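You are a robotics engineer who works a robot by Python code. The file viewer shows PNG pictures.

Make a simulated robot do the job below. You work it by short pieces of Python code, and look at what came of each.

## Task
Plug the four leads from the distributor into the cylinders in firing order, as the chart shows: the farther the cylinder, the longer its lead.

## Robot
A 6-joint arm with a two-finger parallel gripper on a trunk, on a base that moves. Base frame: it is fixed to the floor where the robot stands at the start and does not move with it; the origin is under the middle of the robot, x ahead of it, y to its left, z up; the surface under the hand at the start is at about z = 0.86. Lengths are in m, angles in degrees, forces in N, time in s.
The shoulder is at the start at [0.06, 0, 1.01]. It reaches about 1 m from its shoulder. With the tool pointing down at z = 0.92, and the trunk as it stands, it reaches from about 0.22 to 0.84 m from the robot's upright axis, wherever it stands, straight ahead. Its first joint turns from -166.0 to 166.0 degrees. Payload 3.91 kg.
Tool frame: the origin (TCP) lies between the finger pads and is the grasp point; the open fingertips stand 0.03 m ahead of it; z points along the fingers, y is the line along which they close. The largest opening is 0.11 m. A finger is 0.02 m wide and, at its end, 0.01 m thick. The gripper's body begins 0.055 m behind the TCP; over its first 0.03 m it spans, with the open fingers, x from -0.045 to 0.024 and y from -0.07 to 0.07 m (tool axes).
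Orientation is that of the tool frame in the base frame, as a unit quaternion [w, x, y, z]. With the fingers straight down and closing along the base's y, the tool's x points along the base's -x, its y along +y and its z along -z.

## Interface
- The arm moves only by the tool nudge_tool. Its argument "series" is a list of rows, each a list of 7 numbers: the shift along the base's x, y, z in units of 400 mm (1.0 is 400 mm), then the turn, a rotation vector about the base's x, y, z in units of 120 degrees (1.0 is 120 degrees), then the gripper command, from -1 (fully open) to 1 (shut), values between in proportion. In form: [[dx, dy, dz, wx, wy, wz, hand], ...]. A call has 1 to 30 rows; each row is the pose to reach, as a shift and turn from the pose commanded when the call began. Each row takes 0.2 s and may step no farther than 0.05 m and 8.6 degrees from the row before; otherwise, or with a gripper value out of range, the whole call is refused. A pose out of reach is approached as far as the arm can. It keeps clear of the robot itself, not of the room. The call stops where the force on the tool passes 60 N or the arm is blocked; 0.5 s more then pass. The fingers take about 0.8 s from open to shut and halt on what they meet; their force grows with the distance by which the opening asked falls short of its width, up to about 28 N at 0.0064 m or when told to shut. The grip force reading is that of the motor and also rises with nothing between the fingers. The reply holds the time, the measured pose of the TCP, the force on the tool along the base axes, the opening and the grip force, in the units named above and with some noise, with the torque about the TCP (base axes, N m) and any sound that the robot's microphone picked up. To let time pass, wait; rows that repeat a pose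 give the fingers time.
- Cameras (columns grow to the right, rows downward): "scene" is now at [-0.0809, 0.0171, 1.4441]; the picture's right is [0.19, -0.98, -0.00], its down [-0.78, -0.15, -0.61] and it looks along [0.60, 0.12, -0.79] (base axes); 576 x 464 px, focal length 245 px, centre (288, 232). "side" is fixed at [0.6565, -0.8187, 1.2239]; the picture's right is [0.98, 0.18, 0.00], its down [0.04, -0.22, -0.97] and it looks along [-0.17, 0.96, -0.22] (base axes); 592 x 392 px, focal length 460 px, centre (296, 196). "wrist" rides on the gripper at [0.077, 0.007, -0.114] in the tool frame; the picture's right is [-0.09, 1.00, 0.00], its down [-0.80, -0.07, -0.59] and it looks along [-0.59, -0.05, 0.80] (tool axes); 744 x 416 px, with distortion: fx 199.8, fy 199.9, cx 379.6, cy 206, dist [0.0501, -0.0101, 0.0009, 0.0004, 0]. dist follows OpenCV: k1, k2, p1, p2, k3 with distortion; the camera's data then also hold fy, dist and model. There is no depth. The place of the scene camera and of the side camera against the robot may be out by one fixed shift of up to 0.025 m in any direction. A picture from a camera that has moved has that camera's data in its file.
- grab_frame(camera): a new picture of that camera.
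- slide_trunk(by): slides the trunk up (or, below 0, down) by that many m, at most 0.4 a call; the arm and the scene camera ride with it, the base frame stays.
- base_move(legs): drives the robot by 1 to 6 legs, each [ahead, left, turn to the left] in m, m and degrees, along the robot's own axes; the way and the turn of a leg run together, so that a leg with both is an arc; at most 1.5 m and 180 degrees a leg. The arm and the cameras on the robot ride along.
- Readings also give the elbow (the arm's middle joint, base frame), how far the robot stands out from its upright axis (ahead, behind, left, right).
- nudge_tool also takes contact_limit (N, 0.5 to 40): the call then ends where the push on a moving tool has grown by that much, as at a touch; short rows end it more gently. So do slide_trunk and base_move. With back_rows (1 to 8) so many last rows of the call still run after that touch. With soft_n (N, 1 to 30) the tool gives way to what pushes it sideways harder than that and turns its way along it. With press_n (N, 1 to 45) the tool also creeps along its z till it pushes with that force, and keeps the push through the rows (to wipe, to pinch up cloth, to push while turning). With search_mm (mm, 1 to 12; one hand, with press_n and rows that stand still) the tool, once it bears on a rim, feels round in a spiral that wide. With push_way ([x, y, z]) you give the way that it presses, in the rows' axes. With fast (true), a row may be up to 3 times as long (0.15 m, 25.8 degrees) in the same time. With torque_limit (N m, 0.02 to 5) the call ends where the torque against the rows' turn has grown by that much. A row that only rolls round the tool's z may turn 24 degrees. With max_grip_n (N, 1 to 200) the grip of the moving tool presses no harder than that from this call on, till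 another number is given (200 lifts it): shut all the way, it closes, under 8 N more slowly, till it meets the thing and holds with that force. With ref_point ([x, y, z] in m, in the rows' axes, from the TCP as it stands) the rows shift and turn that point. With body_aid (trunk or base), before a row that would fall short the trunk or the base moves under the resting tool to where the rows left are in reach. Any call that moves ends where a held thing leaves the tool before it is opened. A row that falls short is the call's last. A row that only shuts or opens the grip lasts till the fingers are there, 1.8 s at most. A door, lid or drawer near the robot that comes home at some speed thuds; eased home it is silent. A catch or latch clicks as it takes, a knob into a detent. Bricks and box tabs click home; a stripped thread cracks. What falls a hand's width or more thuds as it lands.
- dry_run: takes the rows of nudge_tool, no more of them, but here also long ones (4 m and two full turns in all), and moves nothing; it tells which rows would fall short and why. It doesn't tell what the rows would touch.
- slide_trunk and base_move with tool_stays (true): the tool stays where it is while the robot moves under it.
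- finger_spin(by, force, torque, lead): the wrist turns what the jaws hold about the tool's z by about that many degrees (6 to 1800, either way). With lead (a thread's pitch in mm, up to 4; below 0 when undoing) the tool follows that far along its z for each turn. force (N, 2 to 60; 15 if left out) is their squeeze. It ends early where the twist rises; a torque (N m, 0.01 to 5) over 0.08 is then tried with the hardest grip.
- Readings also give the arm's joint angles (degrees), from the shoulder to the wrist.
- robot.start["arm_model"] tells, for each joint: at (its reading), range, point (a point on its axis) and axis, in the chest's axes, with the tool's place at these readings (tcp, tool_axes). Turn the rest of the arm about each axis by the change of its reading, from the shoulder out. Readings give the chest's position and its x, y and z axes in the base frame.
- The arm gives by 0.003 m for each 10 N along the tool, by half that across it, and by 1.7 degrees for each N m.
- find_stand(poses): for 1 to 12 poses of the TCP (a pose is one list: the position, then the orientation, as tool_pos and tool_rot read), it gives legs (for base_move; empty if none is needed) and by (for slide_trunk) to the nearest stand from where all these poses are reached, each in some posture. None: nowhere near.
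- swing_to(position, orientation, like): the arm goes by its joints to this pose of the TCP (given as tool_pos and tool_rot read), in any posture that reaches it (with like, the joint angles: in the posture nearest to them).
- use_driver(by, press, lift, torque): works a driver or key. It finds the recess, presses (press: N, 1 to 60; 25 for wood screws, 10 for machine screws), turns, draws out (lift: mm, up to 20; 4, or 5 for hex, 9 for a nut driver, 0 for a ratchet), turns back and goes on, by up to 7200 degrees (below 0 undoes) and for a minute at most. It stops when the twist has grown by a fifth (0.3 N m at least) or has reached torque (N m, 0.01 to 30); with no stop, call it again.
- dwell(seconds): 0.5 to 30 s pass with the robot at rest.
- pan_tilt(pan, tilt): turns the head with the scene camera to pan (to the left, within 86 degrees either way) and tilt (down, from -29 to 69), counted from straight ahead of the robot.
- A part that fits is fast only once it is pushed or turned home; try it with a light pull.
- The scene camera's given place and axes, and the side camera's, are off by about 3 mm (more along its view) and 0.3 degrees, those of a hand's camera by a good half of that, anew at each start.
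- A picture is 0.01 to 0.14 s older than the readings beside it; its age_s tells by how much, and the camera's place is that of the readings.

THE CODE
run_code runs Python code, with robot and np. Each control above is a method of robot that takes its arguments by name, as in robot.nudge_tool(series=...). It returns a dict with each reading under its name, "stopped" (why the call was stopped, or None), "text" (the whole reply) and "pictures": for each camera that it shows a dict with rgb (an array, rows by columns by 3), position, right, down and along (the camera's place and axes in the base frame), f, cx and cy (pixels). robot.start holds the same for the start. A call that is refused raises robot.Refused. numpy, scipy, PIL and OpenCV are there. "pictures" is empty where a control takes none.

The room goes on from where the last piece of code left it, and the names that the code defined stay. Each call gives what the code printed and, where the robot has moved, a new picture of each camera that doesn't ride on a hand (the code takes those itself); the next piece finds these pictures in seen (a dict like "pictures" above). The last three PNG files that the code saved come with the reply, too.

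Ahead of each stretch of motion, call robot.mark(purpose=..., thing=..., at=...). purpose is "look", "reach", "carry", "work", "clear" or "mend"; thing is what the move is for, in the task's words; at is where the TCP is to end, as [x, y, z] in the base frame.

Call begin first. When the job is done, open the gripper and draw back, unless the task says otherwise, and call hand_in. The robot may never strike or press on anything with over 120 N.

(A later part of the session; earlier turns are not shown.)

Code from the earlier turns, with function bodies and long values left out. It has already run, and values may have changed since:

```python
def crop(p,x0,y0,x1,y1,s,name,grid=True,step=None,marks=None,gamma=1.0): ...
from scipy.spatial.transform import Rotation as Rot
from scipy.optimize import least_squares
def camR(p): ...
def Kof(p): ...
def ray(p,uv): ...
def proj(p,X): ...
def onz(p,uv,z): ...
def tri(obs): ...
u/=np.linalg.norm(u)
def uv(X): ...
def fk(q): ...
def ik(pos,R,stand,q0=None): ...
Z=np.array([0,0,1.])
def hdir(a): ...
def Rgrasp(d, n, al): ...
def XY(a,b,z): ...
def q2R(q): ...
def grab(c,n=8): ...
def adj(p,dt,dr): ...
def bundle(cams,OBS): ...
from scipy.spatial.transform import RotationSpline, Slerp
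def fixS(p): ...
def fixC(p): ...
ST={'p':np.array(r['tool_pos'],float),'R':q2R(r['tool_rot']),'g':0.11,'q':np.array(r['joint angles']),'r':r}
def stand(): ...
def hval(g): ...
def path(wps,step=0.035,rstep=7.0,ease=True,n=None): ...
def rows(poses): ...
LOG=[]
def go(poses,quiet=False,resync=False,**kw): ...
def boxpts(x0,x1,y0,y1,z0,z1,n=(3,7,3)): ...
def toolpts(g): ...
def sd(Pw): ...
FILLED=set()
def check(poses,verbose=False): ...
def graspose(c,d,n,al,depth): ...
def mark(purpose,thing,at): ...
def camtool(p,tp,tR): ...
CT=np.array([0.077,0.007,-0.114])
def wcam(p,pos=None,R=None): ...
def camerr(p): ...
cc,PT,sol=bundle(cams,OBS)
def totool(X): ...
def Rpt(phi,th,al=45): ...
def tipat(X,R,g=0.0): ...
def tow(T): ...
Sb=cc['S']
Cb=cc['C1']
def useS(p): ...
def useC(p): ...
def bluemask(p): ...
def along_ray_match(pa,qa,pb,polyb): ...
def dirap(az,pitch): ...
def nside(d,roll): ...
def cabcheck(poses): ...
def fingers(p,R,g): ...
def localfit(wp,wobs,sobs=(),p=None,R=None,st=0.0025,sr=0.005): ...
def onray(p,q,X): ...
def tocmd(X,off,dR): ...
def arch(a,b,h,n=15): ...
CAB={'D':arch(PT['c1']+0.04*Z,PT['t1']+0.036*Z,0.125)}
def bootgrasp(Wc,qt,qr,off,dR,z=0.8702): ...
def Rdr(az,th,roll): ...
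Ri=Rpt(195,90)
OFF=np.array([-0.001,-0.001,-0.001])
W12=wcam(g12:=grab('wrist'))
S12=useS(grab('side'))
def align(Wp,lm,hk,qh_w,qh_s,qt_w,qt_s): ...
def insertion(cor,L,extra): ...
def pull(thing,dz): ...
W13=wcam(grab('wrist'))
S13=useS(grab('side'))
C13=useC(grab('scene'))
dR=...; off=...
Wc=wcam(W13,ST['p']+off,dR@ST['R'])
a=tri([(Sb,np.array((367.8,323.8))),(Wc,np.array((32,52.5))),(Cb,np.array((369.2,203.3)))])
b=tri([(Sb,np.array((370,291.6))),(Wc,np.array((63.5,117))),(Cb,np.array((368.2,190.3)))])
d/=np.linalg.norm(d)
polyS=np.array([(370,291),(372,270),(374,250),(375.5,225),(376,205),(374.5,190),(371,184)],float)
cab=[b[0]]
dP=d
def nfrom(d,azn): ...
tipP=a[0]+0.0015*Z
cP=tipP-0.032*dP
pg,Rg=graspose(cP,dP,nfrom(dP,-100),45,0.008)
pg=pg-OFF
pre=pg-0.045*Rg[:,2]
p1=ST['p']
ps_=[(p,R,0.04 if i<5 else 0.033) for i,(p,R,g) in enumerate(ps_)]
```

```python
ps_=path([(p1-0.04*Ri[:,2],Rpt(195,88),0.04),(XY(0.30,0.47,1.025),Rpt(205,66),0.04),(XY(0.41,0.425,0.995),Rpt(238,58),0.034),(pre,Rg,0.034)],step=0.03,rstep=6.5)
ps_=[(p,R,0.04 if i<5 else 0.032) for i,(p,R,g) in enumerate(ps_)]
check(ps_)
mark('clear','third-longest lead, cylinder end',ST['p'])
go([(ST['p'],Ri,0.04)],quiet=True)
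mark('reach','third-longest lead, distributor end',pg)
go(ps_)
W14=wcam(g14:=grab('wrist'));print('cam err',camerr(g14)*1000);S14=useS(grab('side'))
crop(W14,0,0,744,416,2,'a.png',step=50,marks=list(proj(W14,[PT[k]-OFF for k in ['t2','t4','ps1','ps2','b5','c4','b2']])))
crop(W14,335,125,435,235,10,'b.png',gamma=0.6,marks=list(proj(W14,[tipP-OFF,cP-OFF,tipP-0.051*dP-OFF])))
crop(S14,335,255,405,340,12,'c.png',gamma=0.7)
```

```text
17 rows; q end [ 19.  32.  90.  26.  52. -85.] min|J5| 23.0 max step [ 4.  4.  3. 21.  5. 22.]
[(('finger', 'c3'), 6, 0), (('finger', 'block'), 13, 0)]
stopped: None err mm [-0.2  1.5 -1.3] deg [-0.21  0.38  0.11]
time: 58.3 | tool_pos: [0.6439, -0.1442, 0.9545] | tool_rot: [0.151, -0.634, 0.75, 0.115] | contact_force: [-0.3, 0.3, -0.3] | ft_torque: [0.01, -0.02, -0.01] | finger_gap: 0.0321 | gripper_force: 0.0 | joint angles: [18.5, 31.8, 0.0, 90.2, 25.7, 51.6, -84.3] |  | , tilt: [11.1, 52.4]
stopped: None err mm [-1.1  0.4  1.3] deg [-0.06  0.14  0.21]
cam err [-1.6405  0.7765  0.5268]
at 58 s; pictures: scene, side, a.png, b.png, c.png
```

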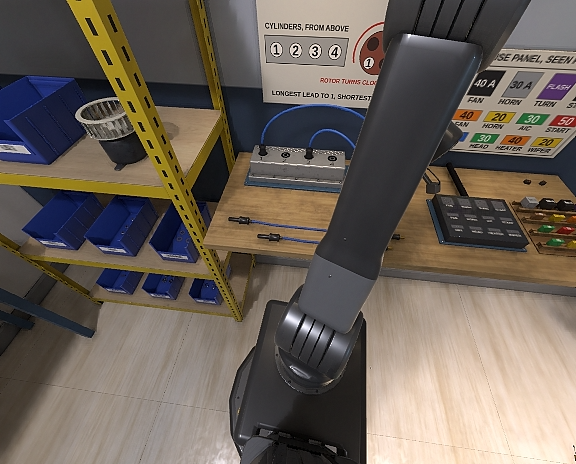

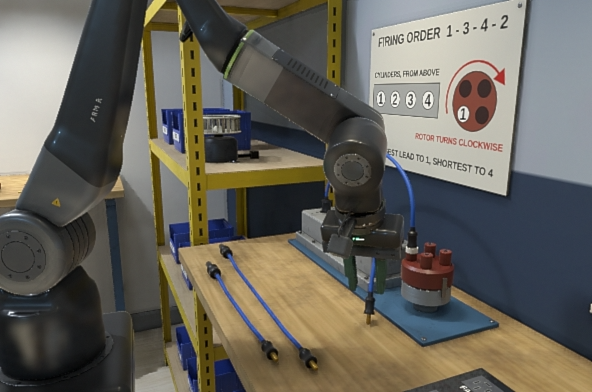

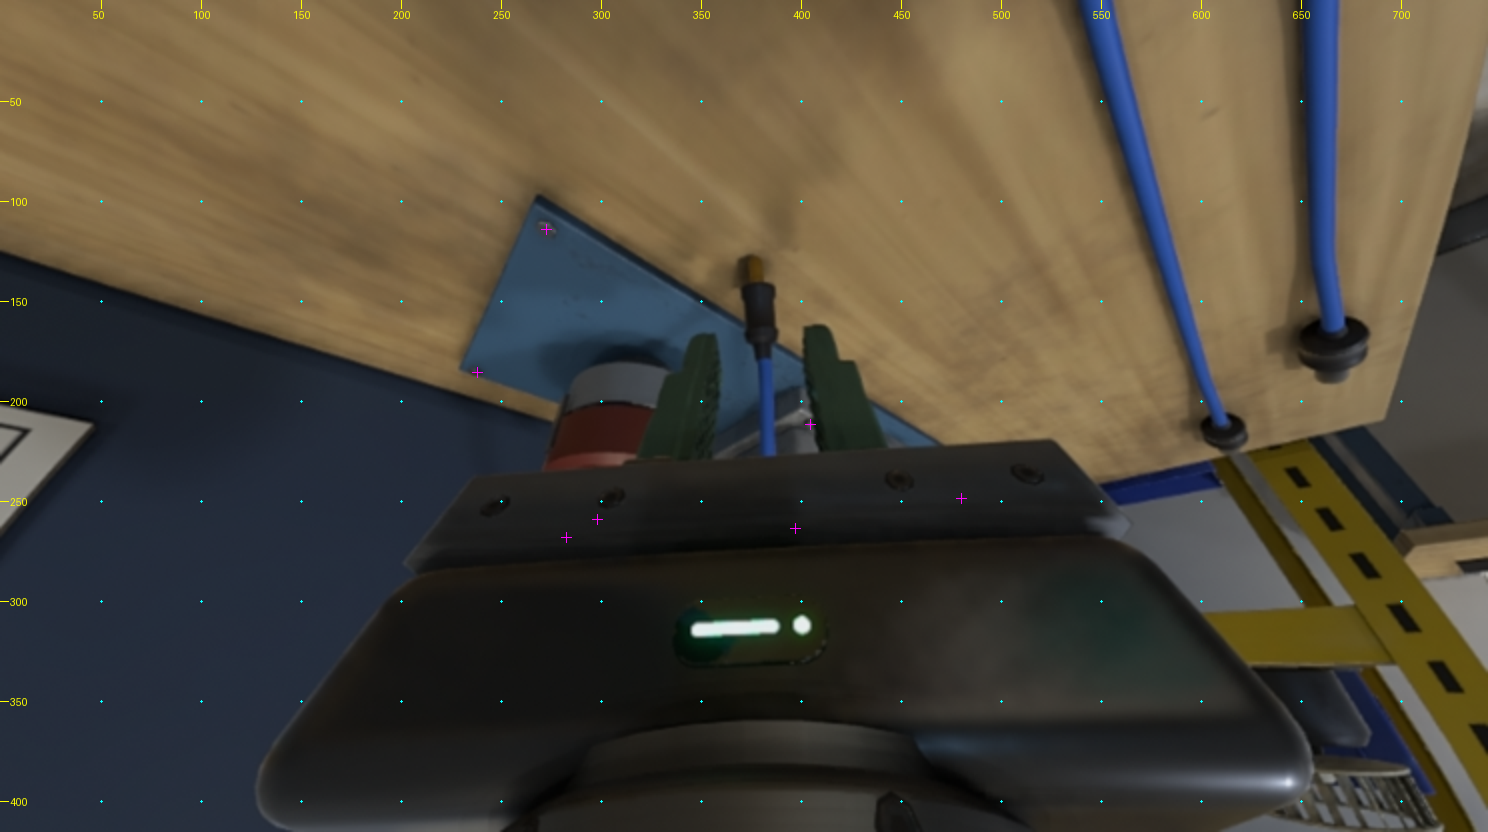

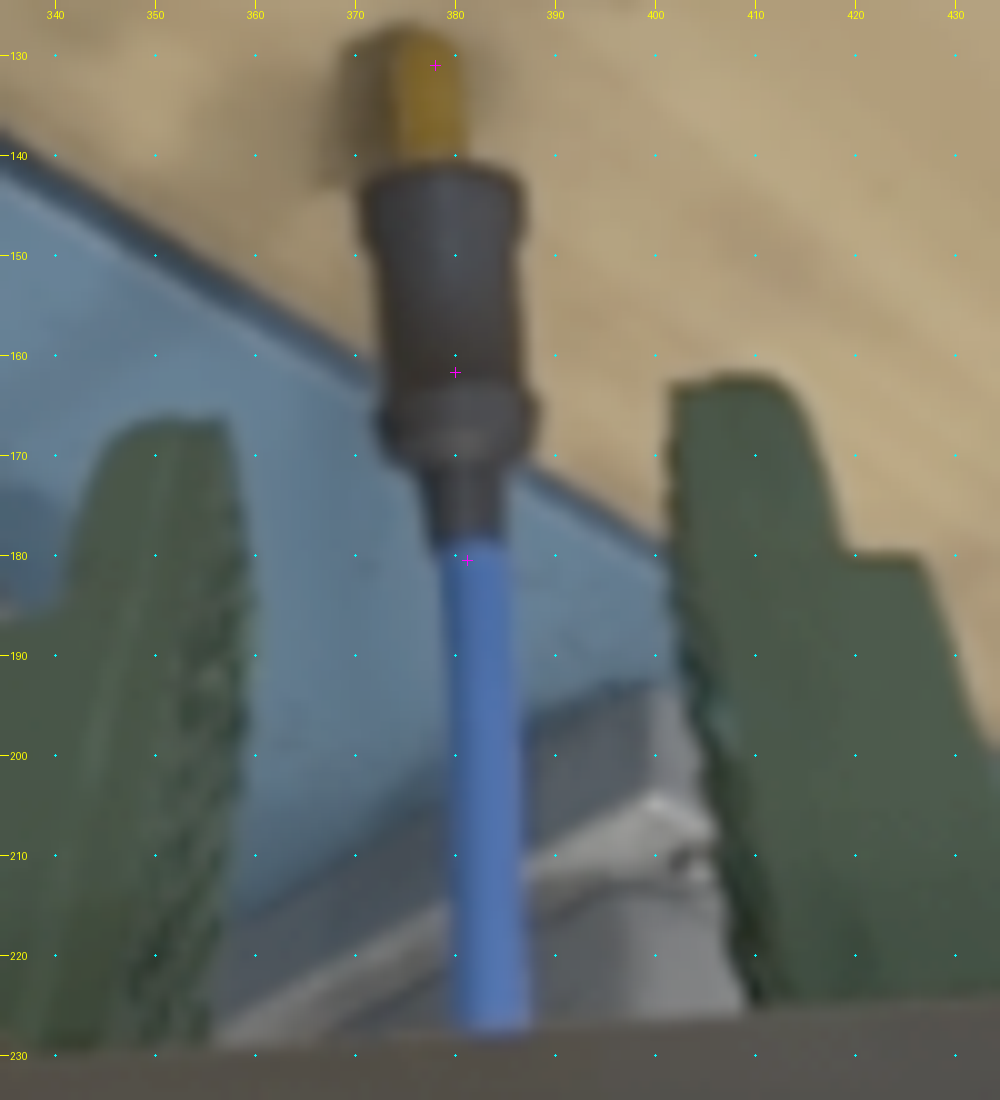

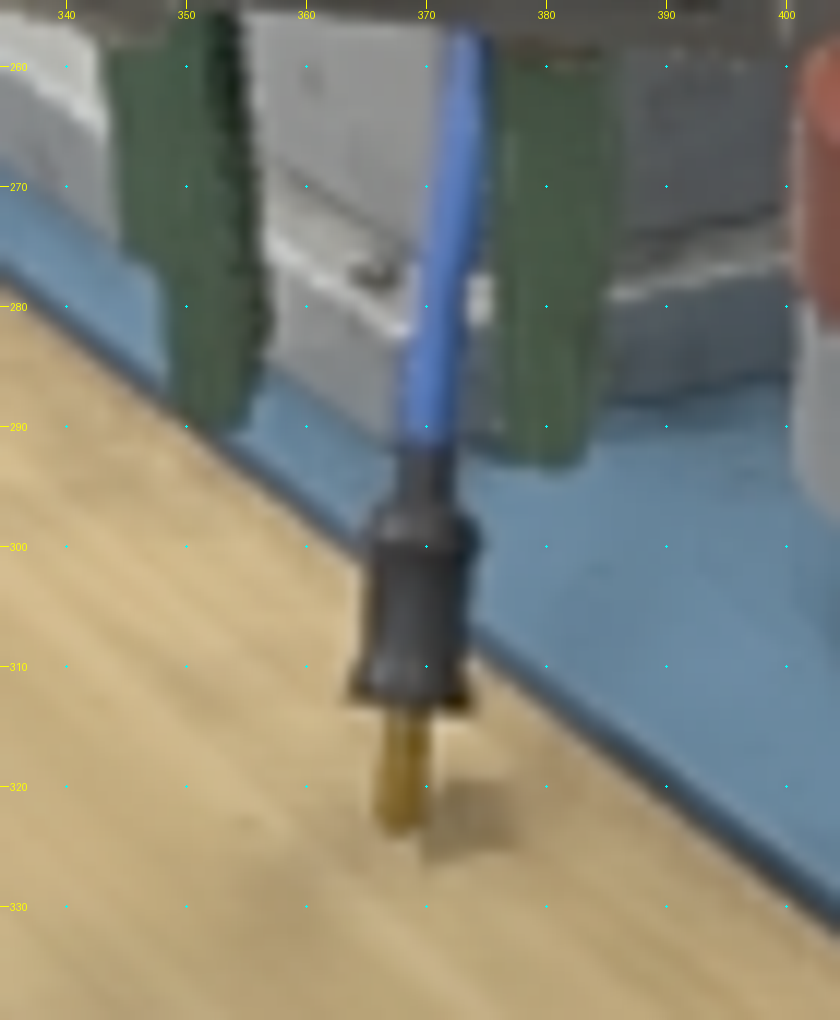

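```python
Wprev=Wc
off,dR=localfit(W14,[(PT['ps1'],(272.8,113.8),0.8),(PT['b5'],(403,210.5),0.8)],[((.01,.0172,.03),(354.3,290.6),0.6),((.01,-.0172,.03),(377,293.3),0.6)],st=0.003)
Wc=wcam(W14,ST['p']+off,dR@ST['R'])
def plugfit(obs,t0,d0,L=0.051,tipz=None):
    def f(x):
        t=x[:3];d=dirap(x[3],x[4]);r=[]
        for cam,s_,q,sg in obs: r.append((proj(cam,t-s_*L*d)-np.array(q))/sg)
        if tipz is not None: r.append([(t[2]-tipz)/0.001])
        return np.concatenate(r)
    s=least_squares(f,np.r_[t0,np.degrees(np.arctan2(d0[1],d0[0])),np.degrees(np.arcsin(-d0[2]))],x_scale=[1e-3]*3+[1,1])
    cov=np.linalg.inv(s.jac.T@s.jac);print('tip',uv(s.x[:3]),'az,pitch',s.x[3:],'sd',np.sqrt(np.diag(cov)),'res',np.round(s.fun,1))
    return s.x[:3],dirap(s.x[3],s.x[4])
tipP,dP=plugfit([(Wc,0,(377.2,127.8),0.6),(Wc,1,(381.4,178.6),0.5),(Sb,0,(367.8,323.8),0.4),(Sb,1,(370,291.6),0.4),(Wprev,0,(32,52.5),3),(Wprev,1,(63.5,117),2),(Cb,0,(369.2,203.3),0.7),(Cb,1,(368.2,190.3),0.7)],tipP,dP,tipz=0.8595)
tipc=tocmd(onray(Wc,(377.2,127.8),tipP),off,dR);rearc=tocmd(onray(Wc,(381.4,178.6),tipP-0.051*dP),off,dR);dc=(tipc-rearc)/np.linalg.norm(tipc-rearc)
print(np.linalg.norm(tipc-rearc),np.degrees(np.arctan2(dc[1],dc[0])),np.degrees(np.arcsin(-dc[2])))
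pg,Rg=graspose(tipc-0.033*dc,dc,nfrom(dc,-100),45,0.009)
print(ST['R'].T@(pg-ST['p']),np.degrees(Rot.from_matrix(ST['R'].T@Rg).as_rotvec()))
ps_=[(p,R,0.032) for p,R,g in path([(pg,Rg,0.032)],step=0.016)]
check([(p+off,R,g) for p,R,g in ps_])
```

```text
off mm [-1.3149 -1.369  -0.3917] deg [ 0.1534 -0.0004  0.204 ] res [-0.3  0.1  1.4  1.   0.3 -0.7 -0.8 -0.4]
tip [0.4683 0.4685 0.8593] az,pitch [-94.6306  63.7483] sd [0.0004 0.0008 0.0005 1.4064 1.3478] res [-0.6  1.2 -0.3  0.6 -1.3  1.2 -0.5  0.9 -0.1  1.  -0.4  0.3  1.1  0.3 -0.6 -0.8 -0.2]
0.051294638154101756 -95.50940601161444 63.38012451437202
[-0.0013  0.0003  0.047 ] [ 0.9669  3.4692 -0.3558]
5 rows; q end [ 15.  36.  92.  23.  44. -81.] min|J5| 44.0 max step [1. 1. 0. 1. 2. 1.]
[(('finger', 'table'), 16, 4), (('finger', 'plate'), 17, 4), (('finger', 'dist'), 35, 4), (('body', 't2'), 36, 4), (('body', 'dist'), 36, 4)]
at 58 s; pictures: none, as the robot has not moved
```

```python
mark('reach','third-longest lead, distributor end',pg)
go(ps_+[(pg,Rg,0.032),(pg,Rg,0.0)])
W15=wcam(g15:=grab('wrist'));print('cam err',camerr(g15)*1000);S15=useS(grab('side'))
crop(W15,335,130,435,235,10,'b.png',gamma=0.6,marks=list(proj(W15,[tipc,rearc])))
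crop(S15,335,265,405,340,12,'c.png',gamma=0.7)
```

```text
time: 60.4 | tool_pos: [0.6487, -0.1253, 0.9106] | tool_rot: [0.136, -0.639, 0.752, 0.087] | contact_force: [-0.1, 0.5, 0.1] | mean force: [0.04, -0.05, 0.23] | ft_torque: [0.0, 0.01, -0.02] | finger_gap: 0.0162 | gripper_force: 27.9 | joint angles: [14.6, 36.4, 0.0, 91.5, 22.8, 44.3, -81.0] |  | , tilt: [11.1, 52.4]
stopped: None err mm [-0.2  0.9  0.6] deg [-0.08 -0.2   0.31]
cam err [-0.3215  1.2286  1.4038]
at 60 s; pictures: scene, side, b.png, c.png
```

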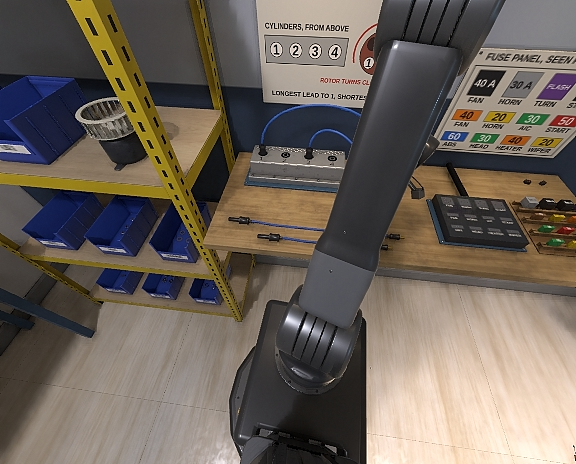

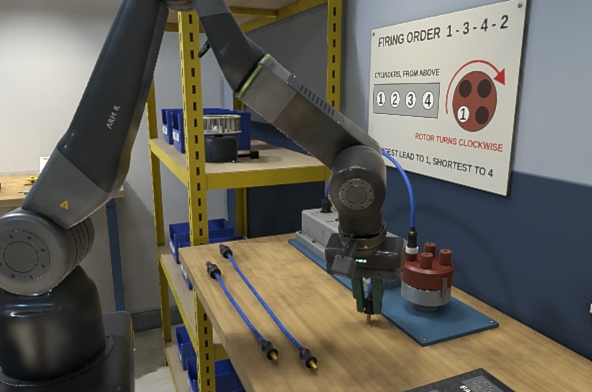

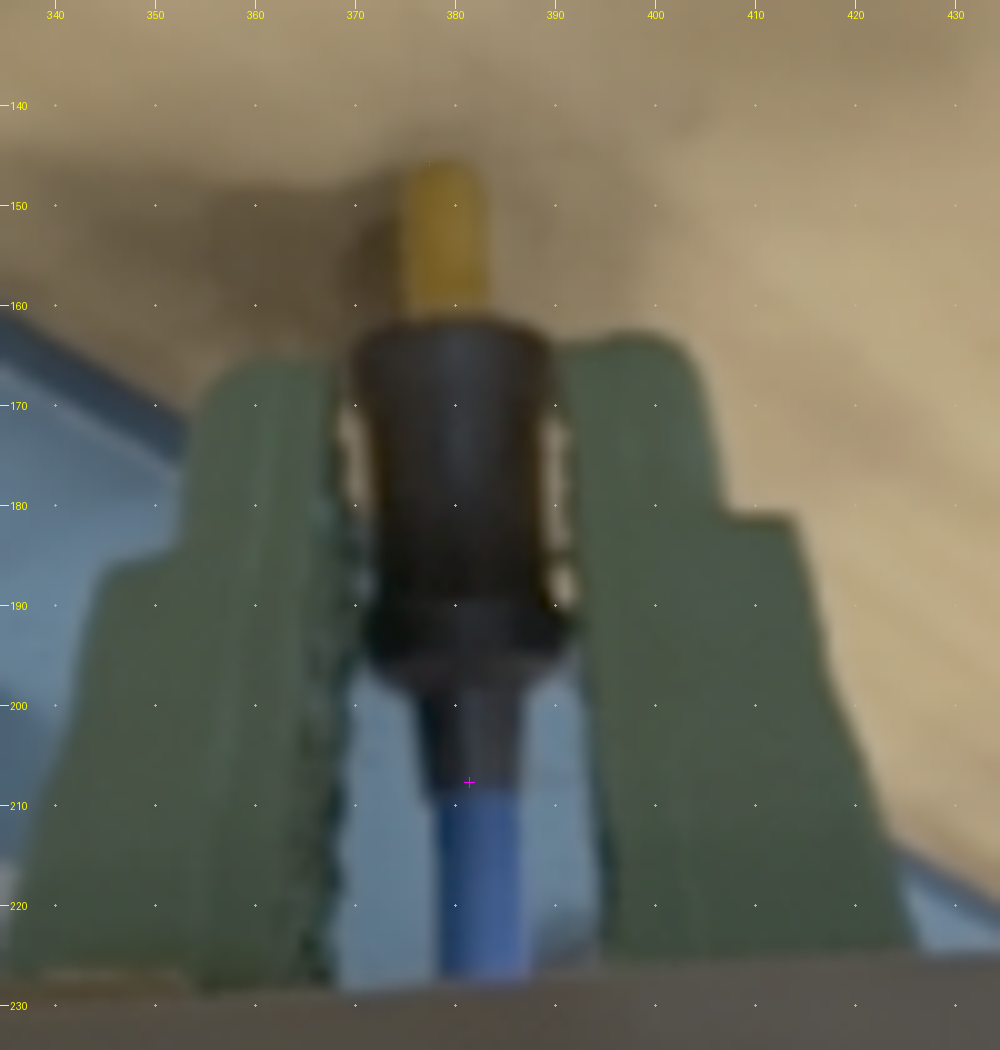

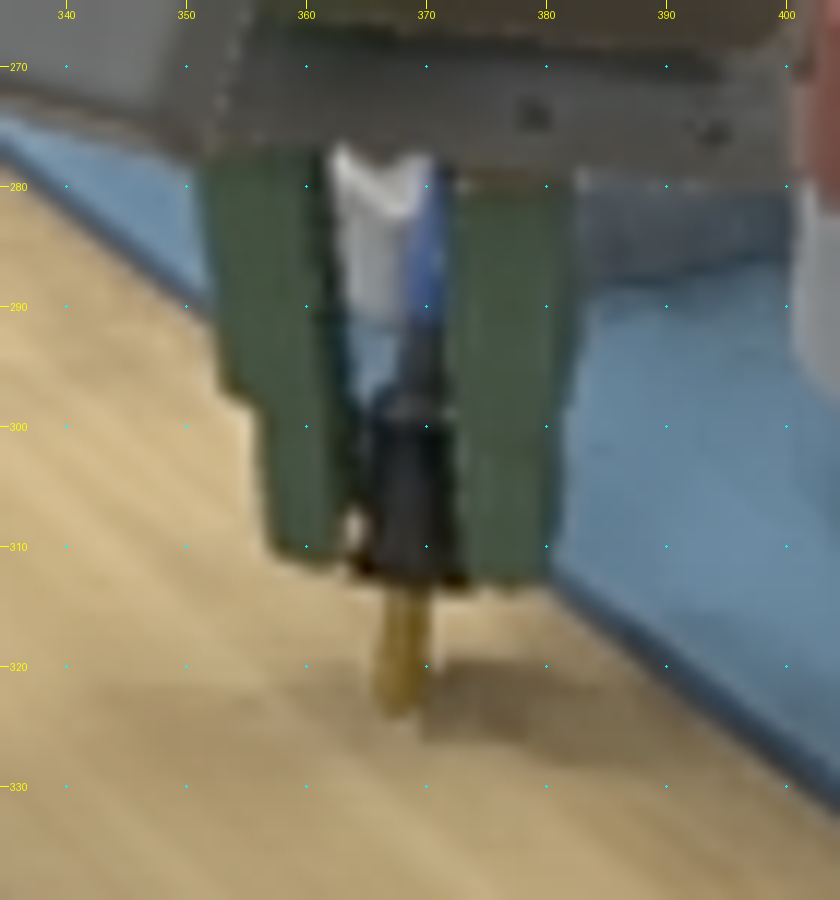

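```python
tipT=totool(onray(W15,(378.6,145.8),tipc));rearT=totool(onray(W15,(382.2,208.7),rearc));dT=(tipT-rearT)/np.linalg.norm(tipT-rearT);frontT=tipT-0.0153*dT
print(tipT,rearT,dT)
del CAB['C']
Ri=Rpt(-63,90);OFF=np.array([0.0005,-0.002,0.001])
hole=PT['t3']-OFF
Rm=Slerp([0,1],Rot.from_matrix([ST['R'],Ri]))
t0=tow(tipT)
wp=[tipat(t0+0.04*Z+0.004*u,Rm(0.1).as_matrix()),tipat(XY(0.497,0.515,0.992),Rm(0.55).as_matrix()),tipat(XY(0.495,0.578,1.012),Rm(0.9).as_matrix()),tipat(hole+0.026*Z+0.014*u,Ri),tipat(hole+0.010*Z,Ri)]
ps_=path(wp,step=0.022,rstep=6.5)
check([(p+OFF,R,0.016) for p,R,g in ps_],True);cabcheck([(p+OFF,R,0.016) for p,R,g in ps_])
print([np.round(uv(p+R@tipT),3) for p,R,g in ps_])
check([(tipat(hole-0.016*Z,Ri)[0]+OFF,Ri,0.026)]);cabcheck([(tipat(hole-0.016*Z,Ri)[0]+OFF,Ri,0.026)])
print(robot.dry_run(series=rows(ps_))['text'])
```

```text
[0.0195 0.0009 0.0469] [-0.0172  0.0006  0.0102] [0.7074 0.0063 0.7068]
0 [0.4668 0.4697 0.918 ] [ 15.  36.  91.  23.  46. -82.] 0.016
1 [0.4688 0.4692 0.933 ] [ 16.  35.  90.  24.  49. -83.] 0.016
2 [0.4726 0.4691 0.9527] [ 17.  33.  88.  25.  53. -86.] 0.016
3 [0.4781 0.4715 0.9719] [ 19.  33.  85.  26.  58. -89.] 0.016
4 [0.485  0.4769 0.9901] [ 20.  33.  82.  27.  63. -91.] 0.016
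5 [0.4923 0.4844 1.0073] [ 22.  33.  78.  29.  68. -94.] 0.016
6 [0.4996 0.4939 1.0234] [ 23.  34.  74.  30.  74. -97.] 0.016
7 [0.5061 0.5062 1.038 ] [ 24.  36.  68.  32.  80. -99.] 0.016
8 [0.5099 0.5229 1.0483] [  24.   39.   62.   34.   86. -102.] 0.016
9 [0.5121 0.5418 1.0548] [  24.   43.   56.   37.   91. -104.] 0.016
10 [0.5136 0.5614 1.0593] [  24.   46.   50.   39.   96. -105.] 0.016
11 [0.5122 0.581  1.0601] [  24.   50.   44.   41.  100. -106.] 0.016
12 [0.4979 0.5933 1.0539] [  23.   51.   43.   42.  100. -107.] 0.016
13 [0.4812 0.5994 1.0447] [  21.   51.   44.   43.   99. -107.] 0.016
14 [0.4707 0.5994 1.0339] [  20.   51.   46.   43.   97. -108.] 0.016
15 [0.4665 0.5994 1.0283] [  20.   51.   47.   43.   96. -108.] 0.016
16 rows; q end [  20.   51.   47.   43.   96. -108.] min|J5| 46.0 max step [1. 4. 6. 2. 6. 3.]
[(('finger', 't1'), 11, 15), (('body', 'wall'), 22, 15), (('finger', 'table'), 25, 0), (('finger', 'plate'), 27, 0), (('finger', 't3'), 28, 15), (('finger', 't4'), 36, 15), (('body', 't2'), 37, 0), (('wrist', 'wall'), 37, 15), (('finger', 'dist'), 37, 4)]
D {'finger': [93, 90, 85, 78, 70, 62, 55, 51, 46, 43, 40, 37, 27, 20, 17, 14], 'body': [57, 55, 58, 62, 67, 75, 84, 93, 99, 102, 106, 106, 92, 74, 59, 52], 'cam': [175, 176, 180, 184, 187, 190, 194, 197, 196, 195, 194, 190, 174, 155, 143, 138]}
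[array([0.468, 0.469, 0.866]), array([0.469, 0.469, 0.881]), array([0.472, 0.469, 0.901]), array([0.476, 0.472, 0.92 ]), array([0.481, 0.478, 0.938]), array([0.487, 0.486, 0.956]), array([0.492, 0.496, 0.972]), array([0.496, 0.509, 0.987]), array([0.497, 0.526, 0.998]), array([0.497, 0.545, 1.005]), array([0.496, 0.564, 1.01 ]), array([0.493, 0.583, 1.011]), array([0.477, 0.595, 1.006]), array([0.46 , 0.601, 0.997]), array([0.449, 0.601, 0.986]), array([0.445, 0.601, 0.98 ])]
1 rows; q end [  20.   53.   48.   43.   94. -110.] min|J5| 94.0 max step [ 5. 16. 43. 20. 50. 29.]
[(('finger', 't1'), 0, 0), (('finger', 't3'), 3, 0), (('finger', 't4'), 19, 0), (('finger', 't2'), 21, 0), (('body', 'wall'), 22, 0), (('finger', 'dist'), 23, 0), (('wrist', 'wall'), 37, 0)]
D {'finger': [7], 'body': [38], 'cam': [134]}
every row is in reach
at 60 s; pictures: scene, side
```

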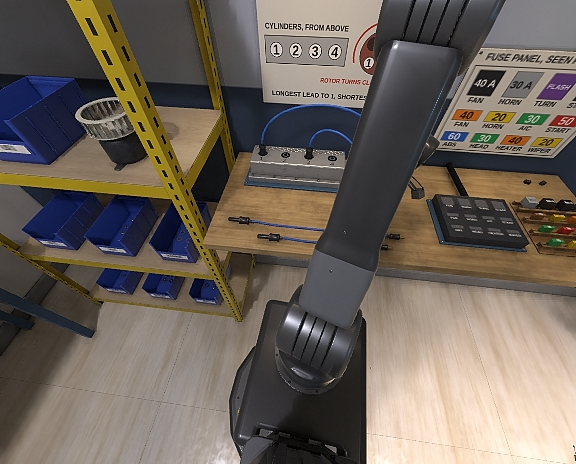

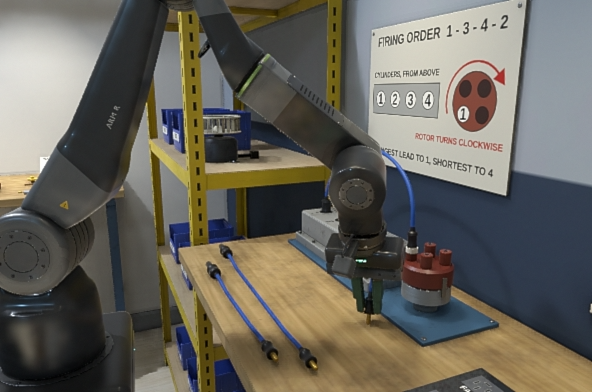

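```python
ch=tri([(Sb,np.array((366.8,160))),(Cb,np.array((262.4,101.8)))]);print(uv(ch[0]),ch[1])
ch2=tri([(Sb,np.array((507.5,195.3))),(Cb,np.array((396,109.5)))]);print(uv(ch2[0]),ch2[1])
assert min(uv(ch[0])[1],uv(ch2[0])[1])>0.68
mark('carry','third-longest lead, distributor end, to tower 3',tipat(hole-0.015*Z,Ri)[0])
go(ps_)
W16=wcam(g16:=grab('wrist'));print('cam err',camerr(g16)*1000);S16=useS(grab('side'))
crop(W16,310,95,460,230,9,'a.png',gamma=0.7,marks=list(proj(W16,[tow(tipT),tow(frontT),tow(rearT)]+[PT[k]-OFF for k in ['t1','t2','t3','t4']])))
crop(S16,390,200,465,270,15,'b.png',gamma=0.7,marks=list(proj(S16,[tow(tipT)+OFF,tow(rearT)+OFF,PT['t3']])))
```

```text
[0.0821 0.6995 1.0582] [array([ 0. , -0.1]), array([-0. ,  0.1])]
[0.5147 0.6929 1.0611] [array([ 0.1, -0.2]), array([-0. ,  0.1])]
time: 64.1 | tool_pos: [0.755, -0.0551, 1.0272] | tool_rot: [-0.201, 0.786, -0.484, -0.328] | contact_force: [0.4, -0.6, 0.6] | ft_torque: [-0.06, -0.03, 0.01] | finger_gap: 0.0162 | gripper_force: 27.6 | joint angles: [19.8, 51.0, 0.0, 47.4, 42.9, 95.9, -108.1] |  | , tilt: [11.1, 52.4]
stopped: None err mm [-1.9 -0.  -0.1] deg [ 0.18  0.19 -0.21]
cam err [-3.1212 -1.0122 -0.6192]
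at 64 s; pictures: scene, side, a.png, b.png
```

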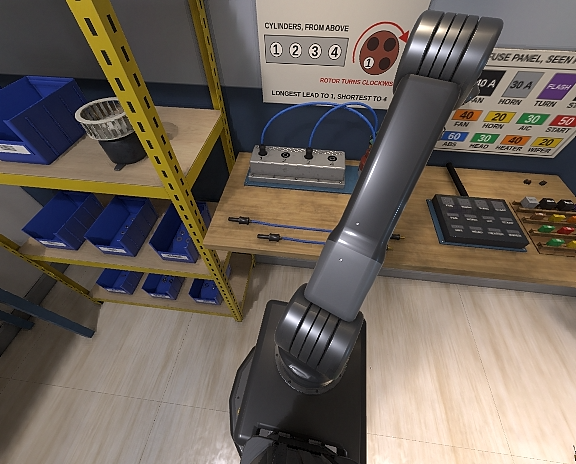

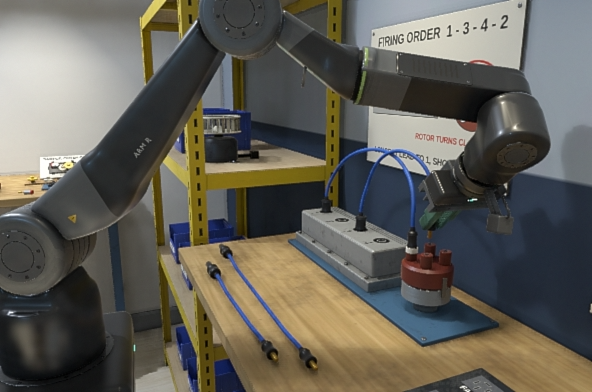

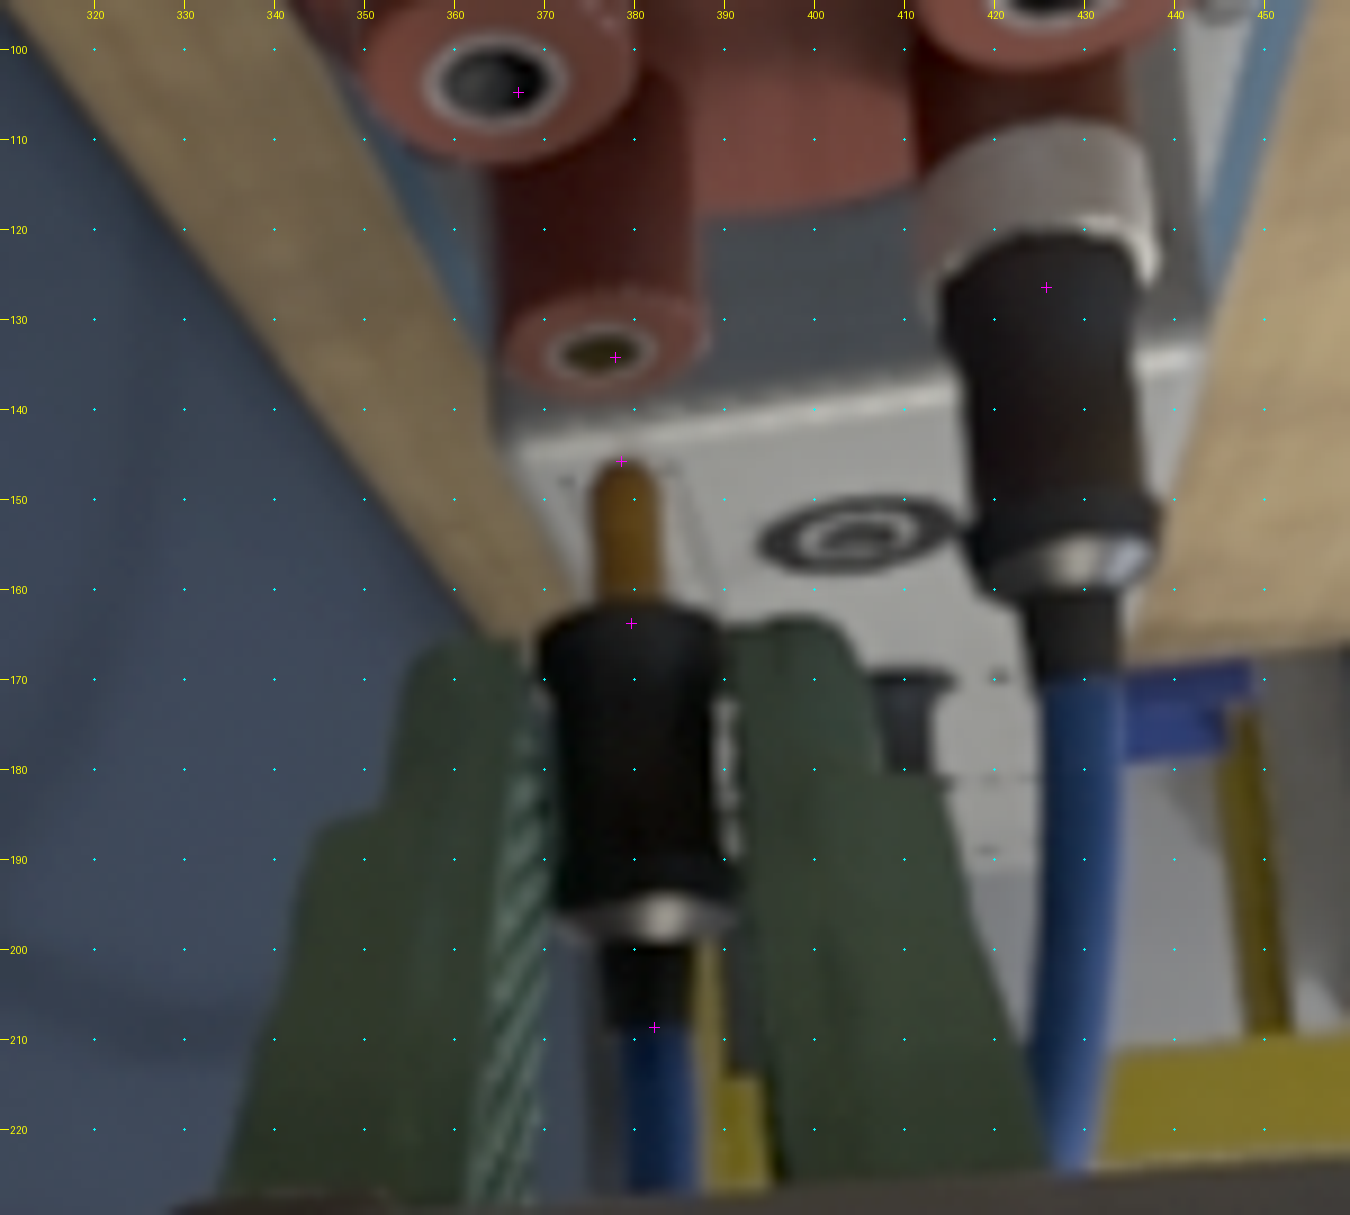

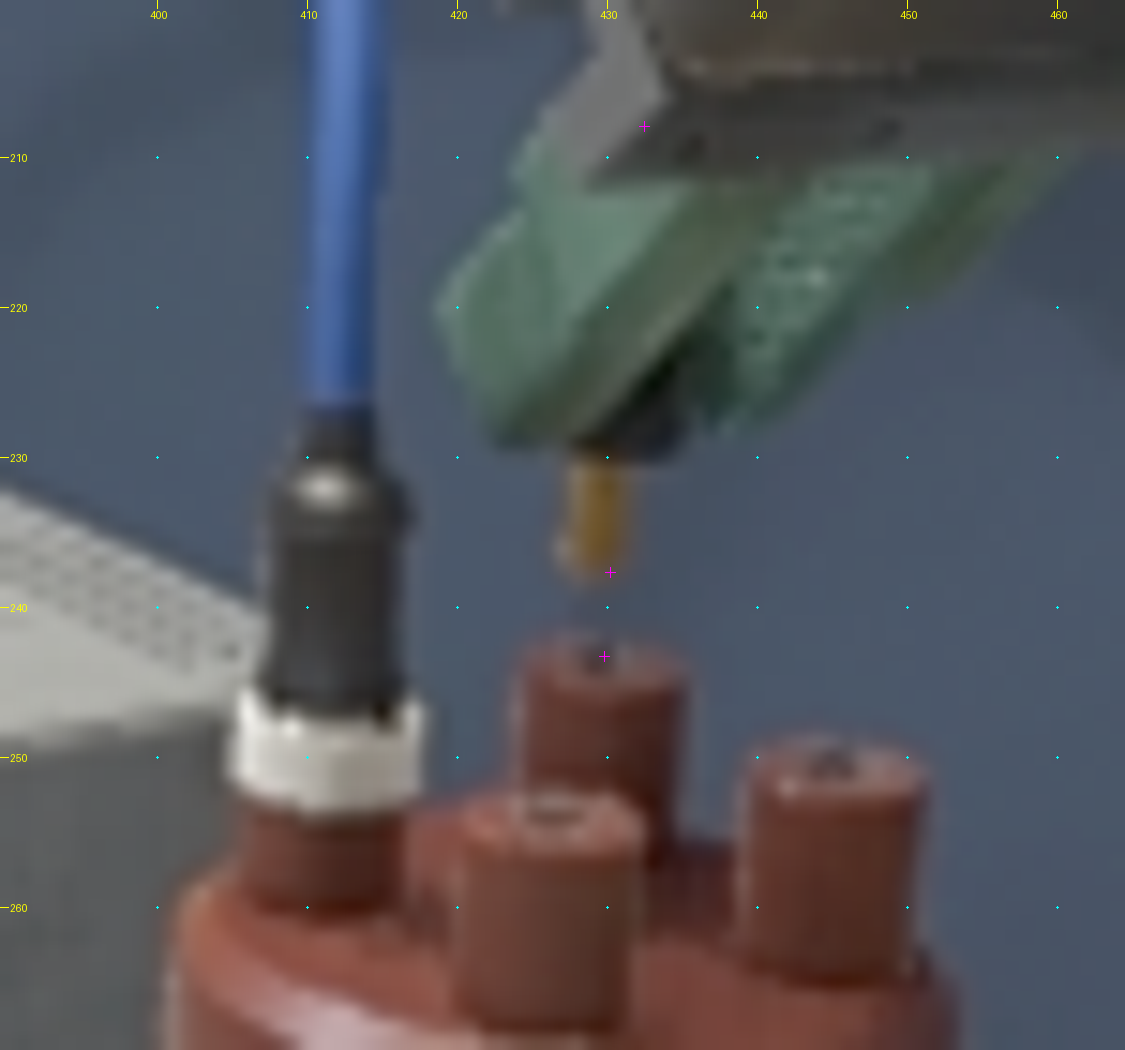

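```python
c1_,c2_=align(W16,[(PT['t3'],(376.3,133.8),0.35),(PT['t4'],(364.6,103.6),0.5),(PT['c4'],(405,154),0.6)],'t3',(376.3,133.8),(429.7,243.3),(378.9,145.8),(429.1,238.0))
cor=0.6*c1_+0.4*c2_;print(cor*1000)
assert np.linalg.norm(cor[:2])<0.004 and -0.014<cor[2]<-0.007
ps_,seat=insertion(cor,0.0165,0.009)
mark('work','third-longest lead into tower 3',seat)
r=go(ps_,contact_limit=28)
print('vs seat',(np.array(r['tool_pos'])-seat)*1000)
W17=wcam(grab('wrist'))
crop(W17,320,120,450,230,9,'a.png',gamma=0.6)
```

```text
off mm [-1.4438 -0.8004  0.4712] deg [ 0.0764  0.0964 -0.0037] res [-0.3 -0.3  0.2  0.1  0.3  0.6]
tri [ 1.6717 -0.1964 -9.6117] [array([-0.1, -0.2]), array([-0.1, -0.5])] [array([-0., -0.]), array([-0., -0.])] model [ 2.0218 -1.2629 -9.5099]
[ 1.8117 -0.623  -9.571 ]
time: 66.4 | tool_pos: [0.7571, -0.057, 1.0016] | tool_rot: [-0.205, 0.787, -0.48, -0.329] | contact_force: [-1.4, 0.9, 21.7] | ft_torque: [0.28, 0.15, 0.06] | finger_gap: 0.0162 | gripper_force: 28.4 | joint angles: [20.1, 53.2, 0.0, 48.1, 43.1, 94.1, -110.6] |  | , tilt: [11.1, 52.4] | heard: snap
stopped: None err mm [-1.7 -1.3  9.4] deg [ 0.72 -0.07  0.08]
vs seat [-1.6552 -1.3041  0.4147]
at 66 s; pictures: scene, side, a.png
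```

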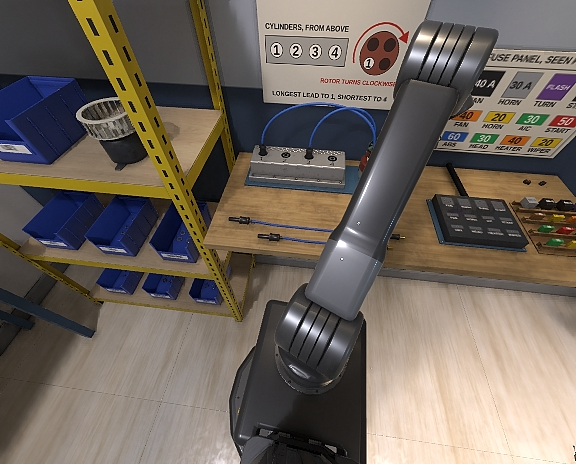

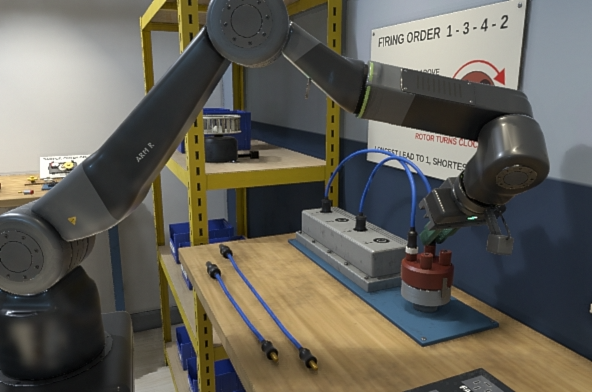

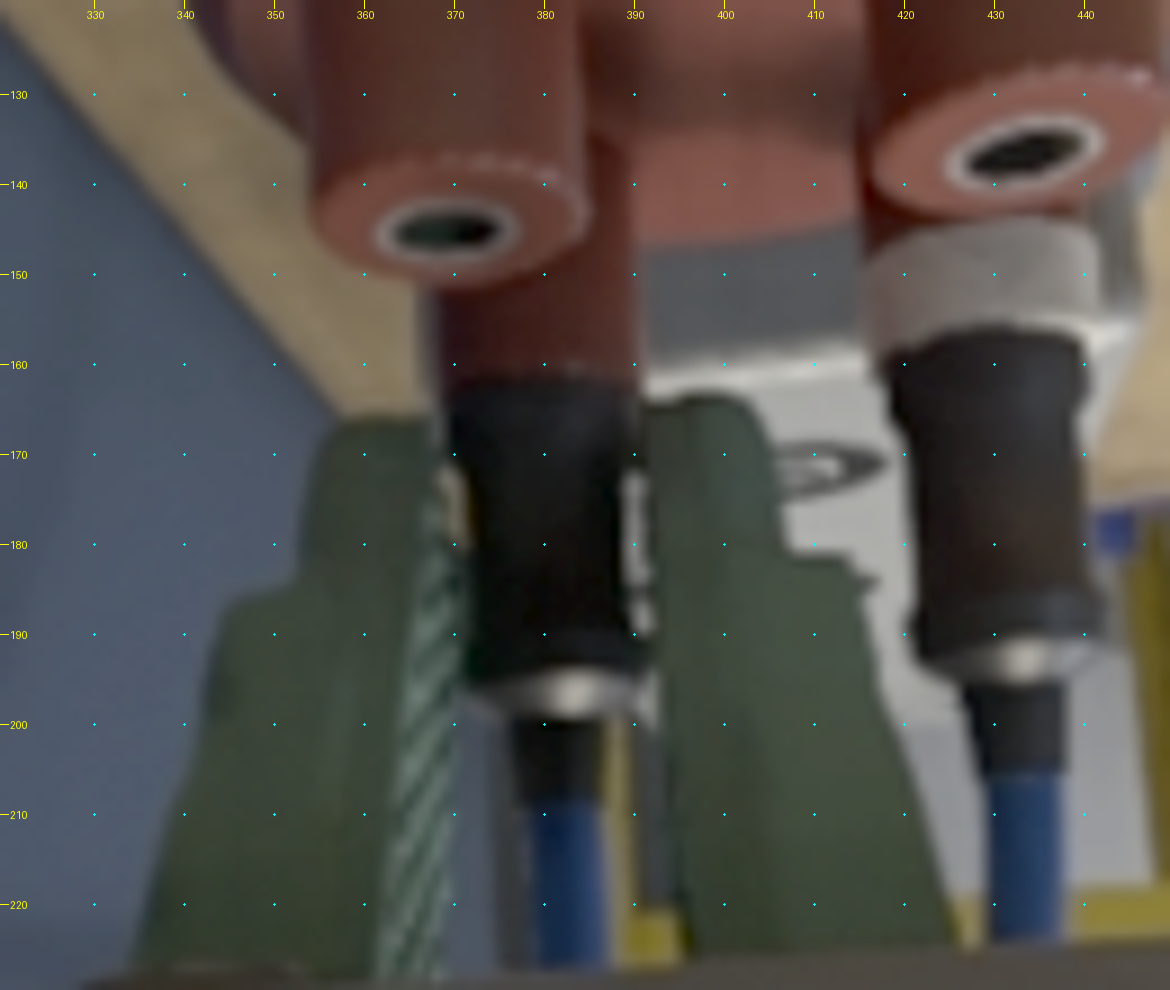

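```python
r=pull('third-longest lead in tower 3',0.0103)
FILLED.add('t3')
from scipy.optimize import minimize
def elastica(L,th0,lg,mp,z0=None,N=30,tipx=None):
    # th0: base tangent elevation (deg); energy in units of EI; mp: plug weight as length of cable
    ds=L/N;k=1/lg**3
    def shape(a):
        ang=np.r_[a,a[-1]];l=np.r_[np.full(N,ds),0.051]
        return np.r_[0,np.cumsum(l*np.cos(ang))],np.r_[0,np.cumsum(l*np.sin(ang))]
    def E(a):
        x,z=shape(a);da=np.diff(np.r_[np.radians(th0),a]);w=np.ones(N);w[0]=2
        e=0.5*np.sum(w*da**2)/ds+k*(ds*np.sum((z[1:N+1]+z[:N])/2)+mp*(0.55*z[N]+0.45*z[N+1]))
        if z0 is not None: e+=2e6*np.sum(np.minimum(z+z0-0.861,0)**2)
        if tipx is not None: e+=2e6*(x[-1]-tipx)**2
        return e
    s=minimize(E,np.radians(np.linspace(th0,-70,N)),method='L-BFGS-B',options={'maxiter':3000,'maxfun':300000});return shape(s.x),np.degrees(s.x[-1])
rr=tri([(Sb,np.array((367,289.))),(wcam(W12,LOG[-8][0][0] if False else None) if False else W12,np.array((80,48.5)))]);print('C rear while lifted',uv(rr[0]),rr[1],np.hypot(*(uv(rr[0])-uv(PT['c3']))[:2]))
for lg,mp in [(0.12,0.1),(0.14,0.1),(0.14,0.2),(0.16,0.2),(0.16,0.3),(0.18,0.4)]:
    (x,z),e=elastica(0.343,90,lg,mp);(x2,z2),e2=elastica(0.343,90,lg,mp,z0=0.984,tipx=0.244);(x3,z3),e3=elastica(0.27,90,lg,mp)
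    print(lg,mp,'C free rear',np.round([x[-2],z[-2]+1.032,z.max()+1.032,e],3),'C seated',np.round([x2[-2],z2[-2]+.984,z2.max()+.984,e2],3),'A free tip',np.round([x3[-1],z3[-1]+.984,z3.max()+.984,e3],3))
S17=useS(grab('side'));C17=useC(grab('scene'))
crop(S17,310,130,470,280,8,'a.png',gamma=0.8)
crop(C17,220,90,420,260,6,'b.png',gamma=0.8)
crop(S12,335,150,420,335,6,'c.png',gamma=0.8)
```

```text
time: 67.3 | tool_pos: [0.7582, -0.0556, 1.0011] | tool_rot: [-0.196, 0.788, -0.483, -0.327] | contact_force: [-1.5, -2.1, -5.2] | mean force: [-2.79, -1.68, -4.05] | ft_torque: [-0.19, 0.02, 0.08] | finger_gap: 0.0162 | gripper_force: 27.8 | joint angles: [19.7, 52.8, 0.0, 48.3, 42.3, 94.1, -109.9] |  | , tilt: [11.1, 52.4]
stopped: None err mm [-0.6  0.1 -1.4] deg [-0.33  0.28  0.15]
C rear while lifted [0.4368 0.4855 0.9038] [array([-0.1,  0.1]), array([0.4, 0.5])] 0.2089366807081822
0.12 0.1 C free rear [  0.156   0.833   1.069 -82.206] C seated [  0.226   0.908   1.058 -68.725] A free tip [  0.195   0.84    1.027 -66.603]
0.14 0.1 C free rear [  0.206   0.885   1.081 -70.851] C seated [  0.226   0.909   1.058 -69.179] A free tip [  0.251   0.932   1.045 -42.389]
0.14 0.2 C free rear [  0.17    0.851   1.074 -80.78 ] C seated [  0.225   0.908   1.058 -68.647] A free tip [  0.201   0.854   1.031 -65.492]
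0.16 0.2 C free rear [  0.211   0.898   1.085 -70.469] C seated [  0.226   0.909   1.058 -69.067] A free tip [  0.246   0.93    1.047 -45.18 ]
0.16 0.3 C free rear [  0.185   0.87    1.078 -78.161] C seated [  0.226   0.909   1.058 -68.728] A free tip [  0.213   0.874   1.036 -61.349]
0.18 0.4 C free rear [  0.2     0.889   1.083 -74.718] C seated [  0.226   0.909   1.058 -68.836] A free tip [  0.226   0.897   1.041 -55.626]
at 67 s; pictures: scene, side, a.png, b.png, c.png
```

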